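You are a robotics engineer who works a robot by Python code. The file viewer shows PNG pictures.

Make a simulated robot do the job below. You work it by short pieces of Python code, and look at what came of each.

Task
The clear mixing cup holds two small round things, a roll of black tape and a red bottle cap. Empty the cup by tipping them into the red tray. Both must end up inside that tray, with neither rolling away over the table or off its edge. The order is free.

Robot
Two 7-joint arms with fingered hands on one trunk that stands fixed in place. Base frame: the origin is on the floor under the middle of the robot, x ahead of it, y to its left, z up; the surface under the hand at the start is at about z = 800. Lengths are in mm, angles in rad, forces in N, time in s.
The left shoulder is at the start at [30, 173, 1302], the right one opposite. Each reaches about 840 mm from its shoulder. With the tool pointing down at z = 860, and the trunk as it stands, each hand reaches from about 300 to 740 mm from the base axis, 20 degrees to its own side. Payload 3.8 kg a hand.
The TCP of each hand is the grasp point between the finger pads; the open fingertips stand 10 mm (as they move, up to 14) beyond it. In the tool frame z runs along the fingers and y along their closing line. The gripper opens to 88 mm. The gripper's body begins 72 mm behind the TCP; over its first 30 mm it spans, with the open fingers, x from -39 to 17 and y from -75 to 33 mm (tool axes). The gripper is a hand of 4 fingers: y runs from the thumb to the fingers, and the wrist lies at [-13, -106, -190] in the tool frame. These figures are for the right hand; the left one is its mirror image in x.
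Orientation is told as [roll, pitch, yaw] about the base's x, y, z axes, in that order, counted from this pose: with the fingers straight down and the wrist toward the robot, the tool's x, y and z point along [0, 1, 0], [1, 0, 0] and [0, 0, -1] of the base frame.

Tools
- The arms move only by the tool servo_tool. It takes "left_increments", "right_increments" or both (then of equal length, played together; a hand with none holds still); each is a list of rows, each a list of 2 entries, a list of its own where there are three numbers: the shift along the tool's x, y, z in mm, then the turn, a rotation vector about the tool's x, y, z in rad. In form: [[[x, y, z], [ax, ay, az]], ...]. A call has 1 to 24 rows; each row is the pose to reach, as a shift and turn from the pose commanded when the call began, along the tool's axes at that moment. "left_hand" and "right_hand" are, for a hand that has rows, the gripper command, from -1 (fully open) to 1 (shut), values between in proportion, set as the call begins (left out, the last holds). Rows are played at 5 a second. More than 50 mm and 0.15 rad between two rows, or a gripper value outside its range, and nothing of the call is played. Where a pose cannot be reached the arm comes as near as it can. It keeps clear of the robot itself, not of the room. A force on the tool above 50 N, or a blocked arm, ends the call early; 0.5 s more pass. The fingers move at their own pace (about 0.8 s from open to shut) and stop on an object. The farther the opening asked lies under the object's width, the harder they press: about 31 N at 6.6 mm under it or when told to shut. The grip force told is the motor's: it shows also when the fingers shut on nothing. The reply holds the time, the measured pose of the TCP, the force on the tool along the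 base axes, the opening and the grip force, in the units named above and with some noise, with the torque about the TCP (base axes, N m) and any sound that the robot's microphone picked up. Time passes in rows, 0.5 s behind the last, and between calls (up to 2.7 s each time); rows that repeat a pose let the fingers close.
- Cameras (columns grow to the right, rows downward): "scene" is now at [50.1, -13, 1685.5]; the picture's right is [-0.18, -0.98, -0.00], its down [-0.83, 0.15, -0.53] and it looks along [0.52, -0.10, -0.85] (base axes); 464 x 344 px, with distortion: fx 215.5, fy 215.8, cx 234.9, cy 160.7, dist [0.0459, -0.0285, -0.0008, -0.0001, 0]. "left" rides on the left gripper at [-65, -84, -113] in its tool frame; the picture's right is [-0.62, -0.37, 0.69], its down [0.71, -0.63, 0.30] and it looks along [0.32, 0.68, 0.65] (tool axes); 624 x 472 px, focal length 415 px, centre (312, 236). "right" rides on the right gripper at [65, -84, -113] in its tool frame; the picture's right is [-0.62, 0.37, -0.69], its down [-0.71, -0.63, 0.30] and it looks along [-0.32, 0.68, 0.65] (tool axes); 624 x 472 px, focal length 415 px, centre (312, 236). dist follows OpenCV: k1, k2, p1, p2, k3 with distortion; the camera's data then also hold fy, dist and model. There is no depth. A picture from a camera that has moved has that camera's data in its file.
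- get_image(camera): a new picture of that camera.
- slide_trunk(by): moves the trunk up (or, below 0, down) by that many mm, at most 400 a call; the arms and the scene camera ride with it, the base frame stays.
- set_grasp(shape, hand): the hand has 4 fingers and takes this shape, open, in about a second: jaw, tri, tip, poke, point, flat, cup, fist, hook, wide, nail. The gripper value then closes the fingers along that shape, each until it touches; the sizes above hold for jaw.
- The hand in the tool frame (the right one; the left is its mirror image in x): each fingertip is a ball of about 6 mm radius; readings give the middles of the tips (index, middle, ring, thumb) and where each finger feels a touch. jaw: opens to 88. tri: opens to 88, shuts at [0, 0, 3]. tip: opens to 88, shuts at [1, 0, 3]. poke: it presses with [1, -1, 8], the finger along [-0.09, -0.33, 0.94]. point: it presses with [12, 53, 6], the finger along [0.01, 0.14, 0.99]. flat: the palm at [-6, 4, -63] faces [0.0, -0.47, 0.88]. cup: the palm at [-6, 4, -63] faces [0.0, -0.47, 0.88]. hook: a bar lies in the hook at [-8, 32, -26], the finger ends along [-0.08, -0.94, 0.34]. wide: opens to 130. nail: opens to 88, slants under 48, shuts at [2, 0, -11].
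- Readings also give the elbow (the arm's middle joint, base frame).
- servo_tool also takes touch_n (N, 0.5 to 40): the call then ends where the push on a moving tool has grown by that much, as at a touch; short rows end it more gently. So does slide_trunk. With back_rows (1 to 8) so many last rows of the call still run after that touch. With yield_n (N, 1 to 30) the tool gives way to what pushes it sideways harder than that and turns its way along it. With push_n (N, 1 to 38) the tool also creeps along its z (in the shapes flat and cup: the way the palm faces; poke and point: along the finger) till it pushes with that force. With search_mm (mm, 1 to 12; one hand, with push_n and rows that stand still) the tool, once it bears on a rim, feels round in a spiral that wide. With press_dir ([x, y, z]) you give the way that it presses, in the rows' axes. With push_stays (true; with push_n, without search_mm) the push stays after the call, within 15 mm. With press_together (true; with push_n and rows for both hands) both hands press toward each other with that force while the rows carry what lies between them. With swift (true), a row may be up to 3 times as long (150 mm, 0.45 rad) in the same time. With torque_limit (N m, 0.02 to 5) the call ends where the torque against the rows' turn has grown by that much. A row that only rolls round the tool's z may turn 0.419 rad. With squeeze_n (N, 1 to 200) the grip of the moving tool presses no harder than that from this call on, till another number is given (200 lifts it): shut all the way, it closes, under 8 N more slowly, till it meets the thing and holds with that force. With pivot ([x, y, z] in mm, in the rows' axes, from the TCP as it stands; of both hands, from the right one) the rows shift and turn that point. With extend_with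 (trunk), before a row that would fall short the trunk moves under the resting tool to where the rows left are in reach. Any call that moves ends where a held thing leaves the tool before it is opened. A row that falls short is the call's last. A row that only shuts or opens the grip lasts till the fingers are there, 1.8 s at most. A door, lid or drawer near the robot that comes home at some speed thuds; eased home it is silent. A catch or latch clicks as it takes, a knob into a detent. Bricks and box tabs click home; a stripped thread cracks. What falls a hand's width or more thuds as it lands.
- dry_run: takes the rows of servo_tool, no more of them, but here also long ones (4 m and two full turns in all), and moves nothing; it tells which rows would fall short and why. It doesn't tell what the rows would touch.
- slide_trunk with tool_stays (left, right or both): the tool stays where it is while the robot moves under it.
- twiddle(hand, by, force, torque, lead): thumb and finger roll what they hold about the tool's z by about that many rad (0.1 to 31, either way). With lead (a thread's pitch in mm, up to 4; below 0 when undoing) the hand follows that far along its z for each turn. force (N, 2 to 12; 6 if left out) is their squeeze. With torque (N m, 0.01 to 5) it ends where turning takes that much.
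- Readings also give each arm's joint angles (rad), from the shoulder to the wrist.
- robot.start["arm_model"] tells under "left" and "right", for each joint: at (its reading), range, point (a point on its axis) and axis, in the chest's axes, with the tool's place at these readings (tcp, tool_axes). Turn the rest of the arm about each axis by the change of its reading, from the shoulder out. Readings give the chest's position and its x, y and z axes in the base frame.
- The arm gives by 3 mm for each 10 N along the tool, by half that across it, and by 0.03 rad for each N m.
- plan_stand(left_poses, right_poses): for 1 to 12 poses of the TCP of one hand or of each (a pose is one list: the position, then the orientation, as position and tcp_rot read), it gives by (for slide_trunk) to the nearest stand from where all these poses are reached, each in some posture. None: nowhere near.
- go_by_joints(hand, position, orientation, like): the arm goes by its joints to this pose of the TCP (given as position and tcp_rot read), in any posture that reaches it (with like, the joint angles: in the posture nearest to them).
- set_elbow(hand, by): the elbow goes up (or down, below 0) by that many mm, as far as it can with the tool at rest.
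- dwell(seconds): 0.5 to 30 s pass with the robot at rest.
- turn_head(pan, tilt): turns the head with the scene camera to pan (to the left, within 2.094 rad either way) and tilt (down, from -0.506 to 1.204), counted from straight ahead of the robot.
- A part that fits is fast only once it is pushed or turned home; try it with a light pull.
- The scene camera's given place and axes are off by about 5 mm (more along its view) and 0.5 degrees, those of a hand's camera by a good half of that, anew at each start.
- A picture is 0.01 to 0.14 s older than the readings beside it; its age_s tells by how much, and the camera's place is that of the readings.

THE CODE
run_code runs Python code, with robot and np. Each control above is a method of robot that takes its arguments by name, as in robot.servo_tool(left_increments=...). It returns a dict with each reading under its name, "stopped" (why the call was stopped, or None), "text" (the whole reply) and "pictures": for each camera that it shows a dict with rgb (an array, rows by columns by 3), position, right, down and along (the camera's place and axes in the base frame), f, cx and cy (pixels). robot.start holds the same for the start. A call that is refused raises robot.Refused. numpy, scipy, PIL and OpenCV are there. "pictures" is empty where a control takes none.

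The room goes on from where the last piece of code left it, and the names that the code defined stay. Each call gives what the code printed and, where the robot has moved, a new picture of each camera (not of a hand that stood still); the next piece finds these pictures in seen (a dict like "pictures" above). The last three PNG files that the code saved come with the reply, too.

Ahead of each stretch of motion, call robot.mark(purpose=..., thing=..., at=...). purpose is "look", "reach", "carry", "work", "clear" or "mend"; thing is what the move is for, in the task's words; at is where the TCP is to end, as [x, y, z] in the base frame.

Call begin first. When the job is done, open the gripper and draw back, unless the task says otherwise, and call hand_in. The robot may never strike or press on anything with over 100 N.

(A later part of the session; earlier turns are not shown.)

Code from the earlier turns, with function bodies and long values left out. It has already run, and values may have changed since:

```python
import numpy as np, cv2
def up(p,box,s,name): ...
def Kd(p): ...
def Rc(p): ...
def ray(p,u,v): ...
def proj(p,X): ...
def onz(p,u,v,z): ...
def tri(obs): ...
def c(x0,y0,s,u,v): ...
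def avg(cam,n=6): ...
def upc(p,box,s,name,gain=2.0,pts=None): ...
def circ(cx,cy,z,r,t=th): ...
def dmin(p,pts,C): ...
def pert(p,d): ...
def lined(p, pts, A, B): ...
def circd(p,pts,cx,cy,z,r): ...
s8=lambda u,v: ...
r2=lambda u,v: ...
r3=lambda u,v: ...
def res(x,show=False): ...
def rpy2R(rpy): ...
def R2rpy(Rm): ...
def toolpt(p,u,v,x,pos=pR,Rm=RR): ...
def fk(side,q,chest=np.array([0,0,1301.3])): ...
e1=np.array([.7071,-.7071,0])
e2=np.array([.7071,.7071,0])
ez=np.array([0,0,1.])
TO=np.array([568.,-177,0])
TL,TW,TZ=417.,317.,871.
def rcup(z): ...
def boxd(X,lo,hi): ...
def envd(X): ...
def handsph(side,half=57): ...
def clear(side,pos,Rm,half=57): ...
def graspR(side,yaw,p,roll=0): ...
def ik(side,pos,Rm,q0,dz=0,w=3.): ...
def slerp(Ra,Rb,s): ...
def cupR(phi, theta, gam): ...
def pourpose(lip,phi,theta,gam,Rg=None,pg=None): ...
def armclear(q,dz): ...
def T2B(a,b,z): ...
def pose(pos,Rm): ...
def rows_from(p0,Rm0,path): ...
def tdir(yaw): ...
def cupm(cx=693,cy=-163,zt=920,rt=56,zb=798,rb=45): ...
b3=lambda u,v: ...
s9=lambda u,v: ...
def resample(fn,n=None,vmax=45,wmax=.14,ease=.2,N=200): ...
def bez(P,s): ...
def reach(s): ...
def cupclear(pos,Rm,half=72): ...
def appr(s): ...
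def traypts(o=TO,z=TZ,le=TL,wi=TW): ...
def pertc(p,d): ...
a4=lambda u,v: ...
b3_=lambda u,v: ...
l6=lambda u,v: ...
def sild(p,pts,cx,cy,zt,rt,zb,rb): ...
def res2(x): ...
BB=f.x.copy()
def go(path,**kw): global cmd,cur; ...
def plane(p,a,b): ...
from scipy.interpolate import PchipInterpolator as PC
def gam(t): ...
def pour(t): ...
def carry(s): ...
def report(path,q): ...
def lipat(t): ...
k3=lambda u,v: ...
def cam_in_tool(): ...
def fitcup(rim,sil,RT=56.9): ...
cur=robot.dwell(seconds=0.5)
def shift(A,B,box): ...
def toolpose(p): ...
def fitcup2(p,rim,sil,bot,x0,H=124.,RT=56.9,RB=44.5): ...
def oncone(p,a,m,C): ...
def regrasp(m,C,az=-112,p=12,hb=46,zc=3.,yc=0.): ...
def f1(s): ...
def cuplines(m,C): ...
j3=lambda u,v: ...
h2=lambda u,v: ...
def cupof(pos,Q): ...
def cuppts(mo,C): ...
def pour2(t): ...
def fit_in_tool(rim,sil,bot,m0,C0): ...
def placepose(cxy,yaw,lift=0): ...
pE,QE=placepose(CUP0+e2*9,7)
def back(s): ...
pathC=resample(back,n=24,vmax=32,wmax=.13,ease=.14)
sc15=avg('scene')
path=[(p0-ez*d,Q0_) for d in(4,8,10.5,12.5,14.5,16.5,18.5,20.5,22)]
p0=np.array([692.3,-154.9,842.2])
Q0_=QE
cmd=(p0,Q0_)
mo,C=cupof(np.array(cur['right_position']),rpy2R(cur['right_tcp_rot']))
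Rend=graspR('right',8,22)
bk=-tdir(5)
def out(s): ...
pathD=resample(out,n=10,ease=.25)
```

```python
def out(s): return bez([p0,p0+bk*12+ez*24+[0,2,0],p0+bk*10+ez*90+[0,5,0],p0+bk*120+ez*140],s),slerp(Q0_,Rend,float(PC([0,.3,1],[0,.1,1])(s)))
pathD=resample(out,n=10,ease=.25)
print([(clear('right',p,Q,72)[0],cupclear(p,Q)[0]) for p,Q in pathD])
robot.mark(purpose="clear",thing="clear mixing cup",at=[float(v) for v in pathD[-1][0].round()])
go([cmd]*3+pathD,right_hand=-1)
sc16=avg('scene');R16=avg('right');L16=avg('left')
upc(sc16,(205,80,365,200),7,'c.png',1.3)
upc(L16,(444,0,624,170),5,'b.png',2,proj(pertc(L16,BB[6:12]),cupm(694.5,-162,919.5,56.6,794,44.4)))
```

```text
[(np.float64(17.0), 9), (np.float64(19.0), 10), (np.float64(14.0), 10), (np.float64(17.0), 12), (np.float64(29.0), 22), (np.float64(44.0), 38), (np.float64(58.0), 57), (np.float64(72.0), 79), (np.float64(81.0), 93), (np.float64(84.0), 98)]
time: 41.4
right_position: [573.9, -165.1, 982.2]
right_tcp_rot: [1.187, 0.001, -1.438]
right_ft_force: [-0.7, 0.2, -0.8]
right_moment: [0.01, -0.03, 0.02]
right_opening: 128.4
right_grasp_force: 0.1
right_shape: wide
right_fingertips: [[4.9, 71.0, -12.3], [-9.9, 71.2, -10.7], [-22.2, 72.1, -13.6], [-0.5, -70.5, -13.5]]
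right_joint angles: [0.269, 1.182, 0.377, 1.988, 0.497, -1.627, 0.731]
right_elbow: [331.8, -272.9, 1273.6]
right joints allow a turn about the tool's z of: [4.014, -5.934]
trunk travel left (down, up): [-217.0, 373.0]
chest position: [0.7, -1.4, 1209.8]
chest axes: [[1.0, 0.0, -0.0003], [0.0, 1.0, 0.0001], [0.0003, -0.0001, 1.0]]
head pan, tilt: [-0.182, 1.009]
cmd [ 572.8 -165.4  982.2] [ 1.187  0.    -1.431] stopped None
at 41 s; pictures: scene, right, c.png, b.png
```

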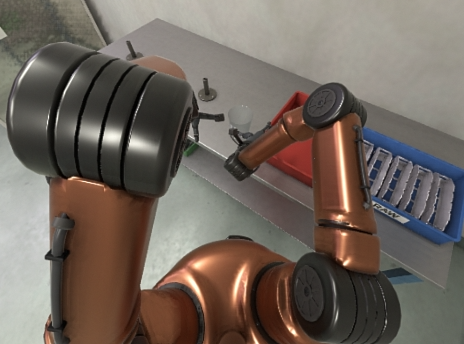

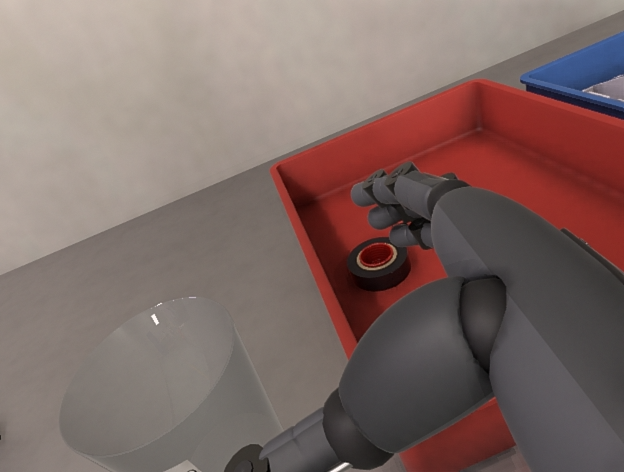

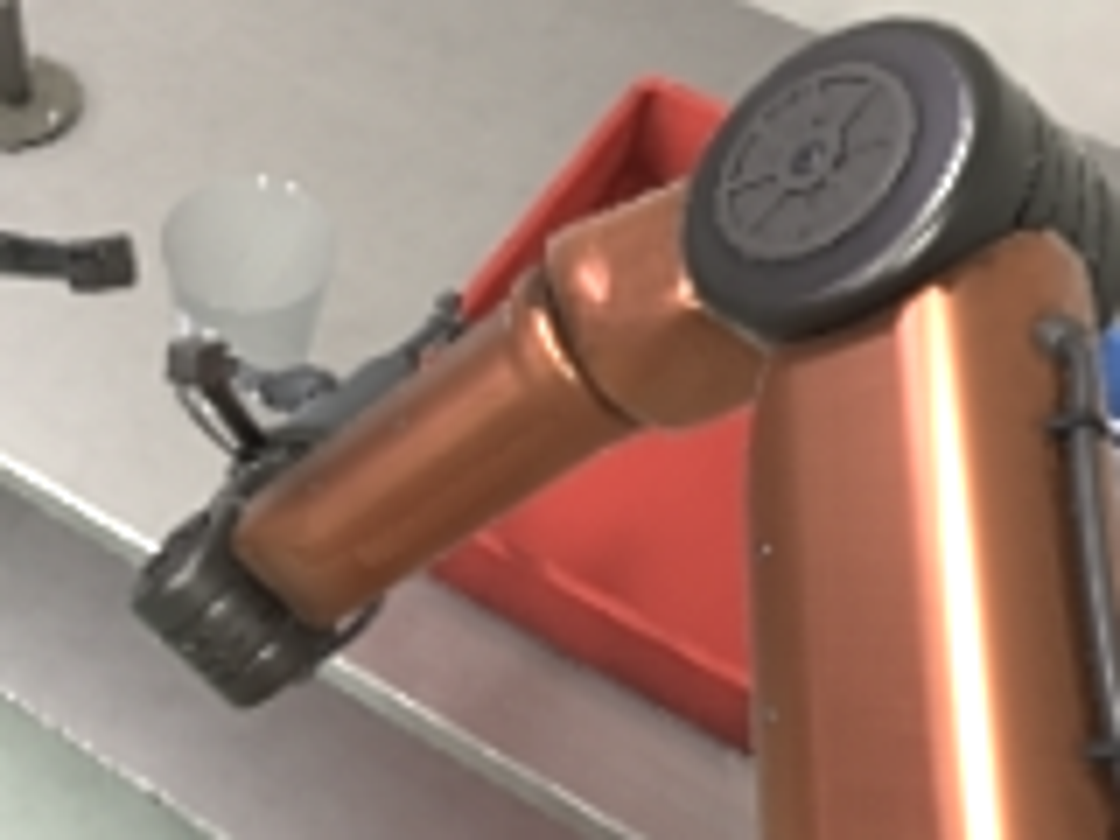

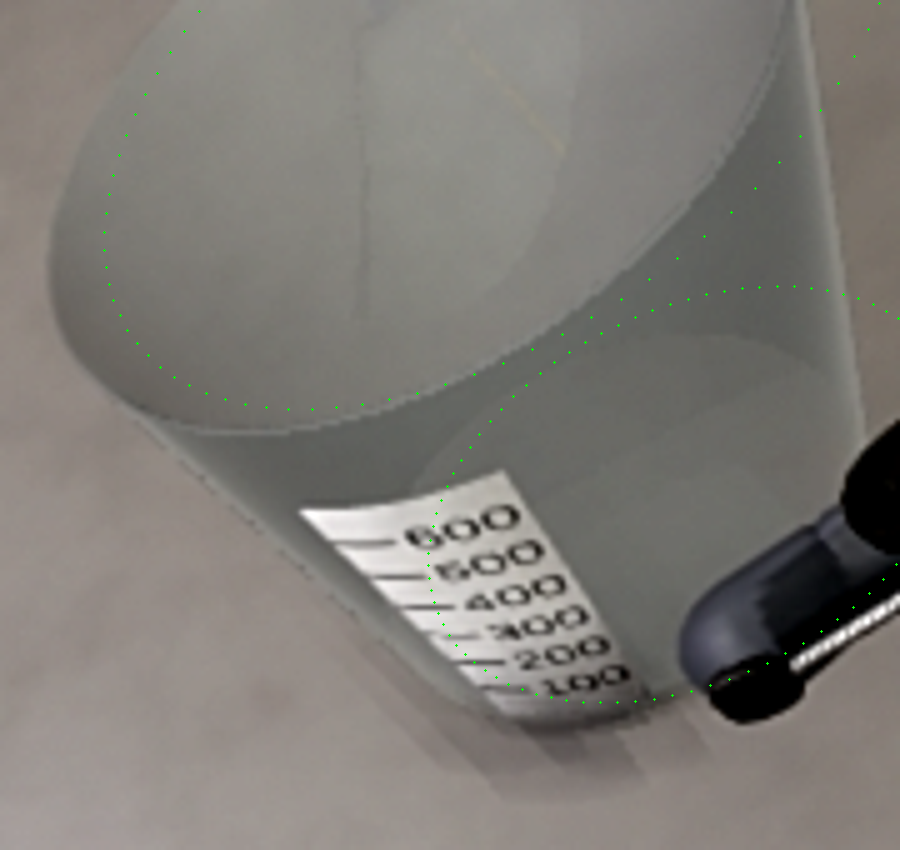

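```python
p16=pertc(R16,BB[12:18])
X=onz(p16,377,254,816);print('cap',X.round(),'in tray frame',round((X-TO)@e1),round(-(X-TO)@e2),'of',TL,TW)
upc(R16,(250,50,560,330),4,'a.png',1.4,proj(p16,traypts(z=869)))
```

```text
cap [ 669. -375.  816.] in tray frame 211 69 of 417.0 317.0
at 41 s; pictures: a.png
```

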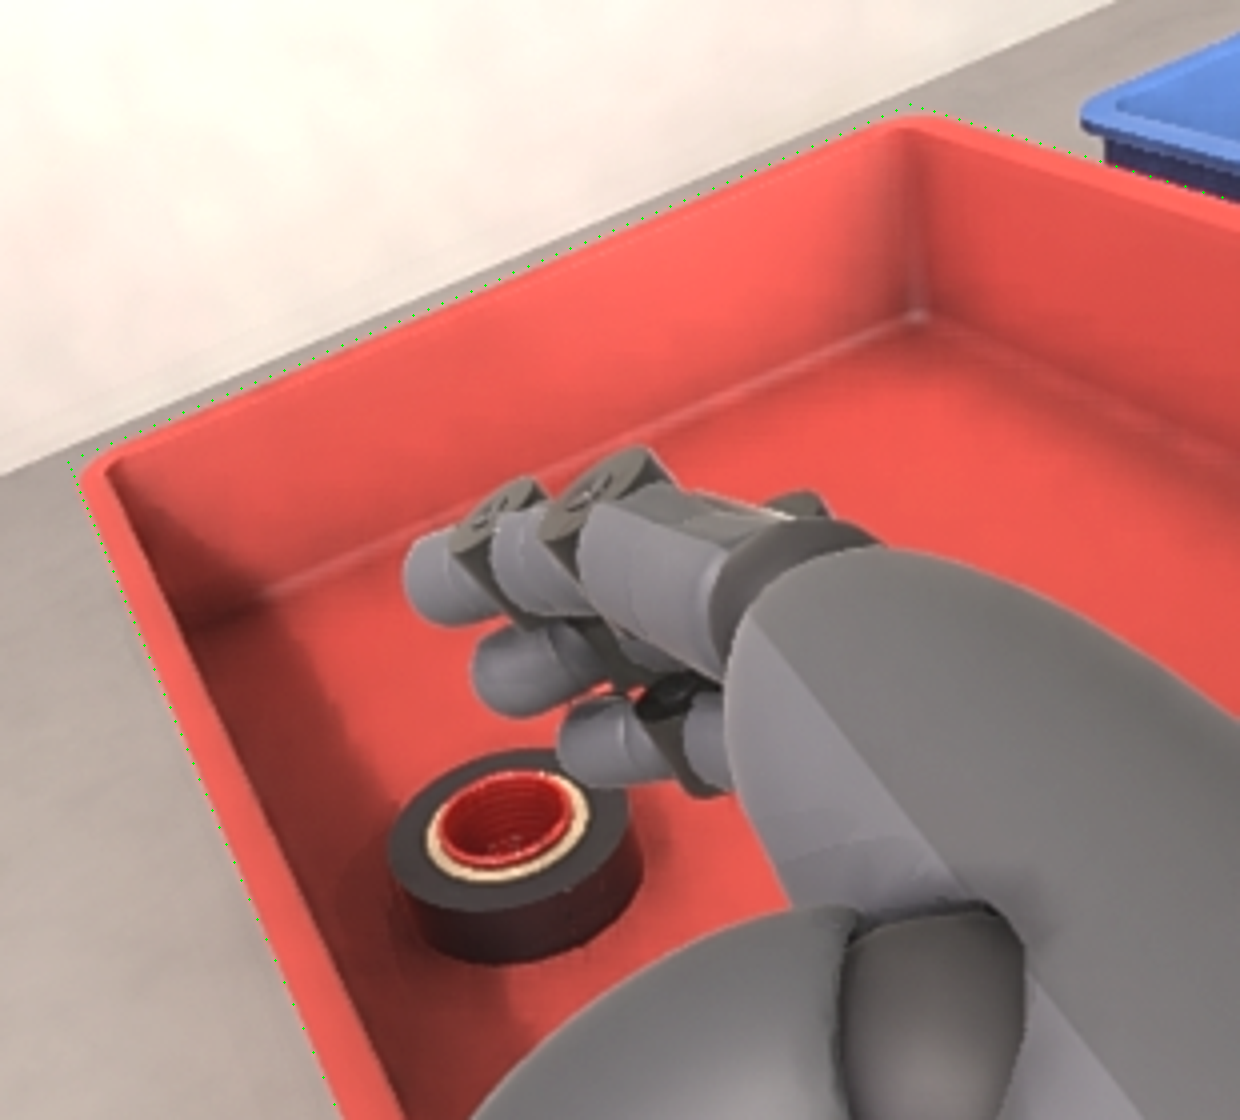

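Request:
hand_in()

```text
Handed in.
```

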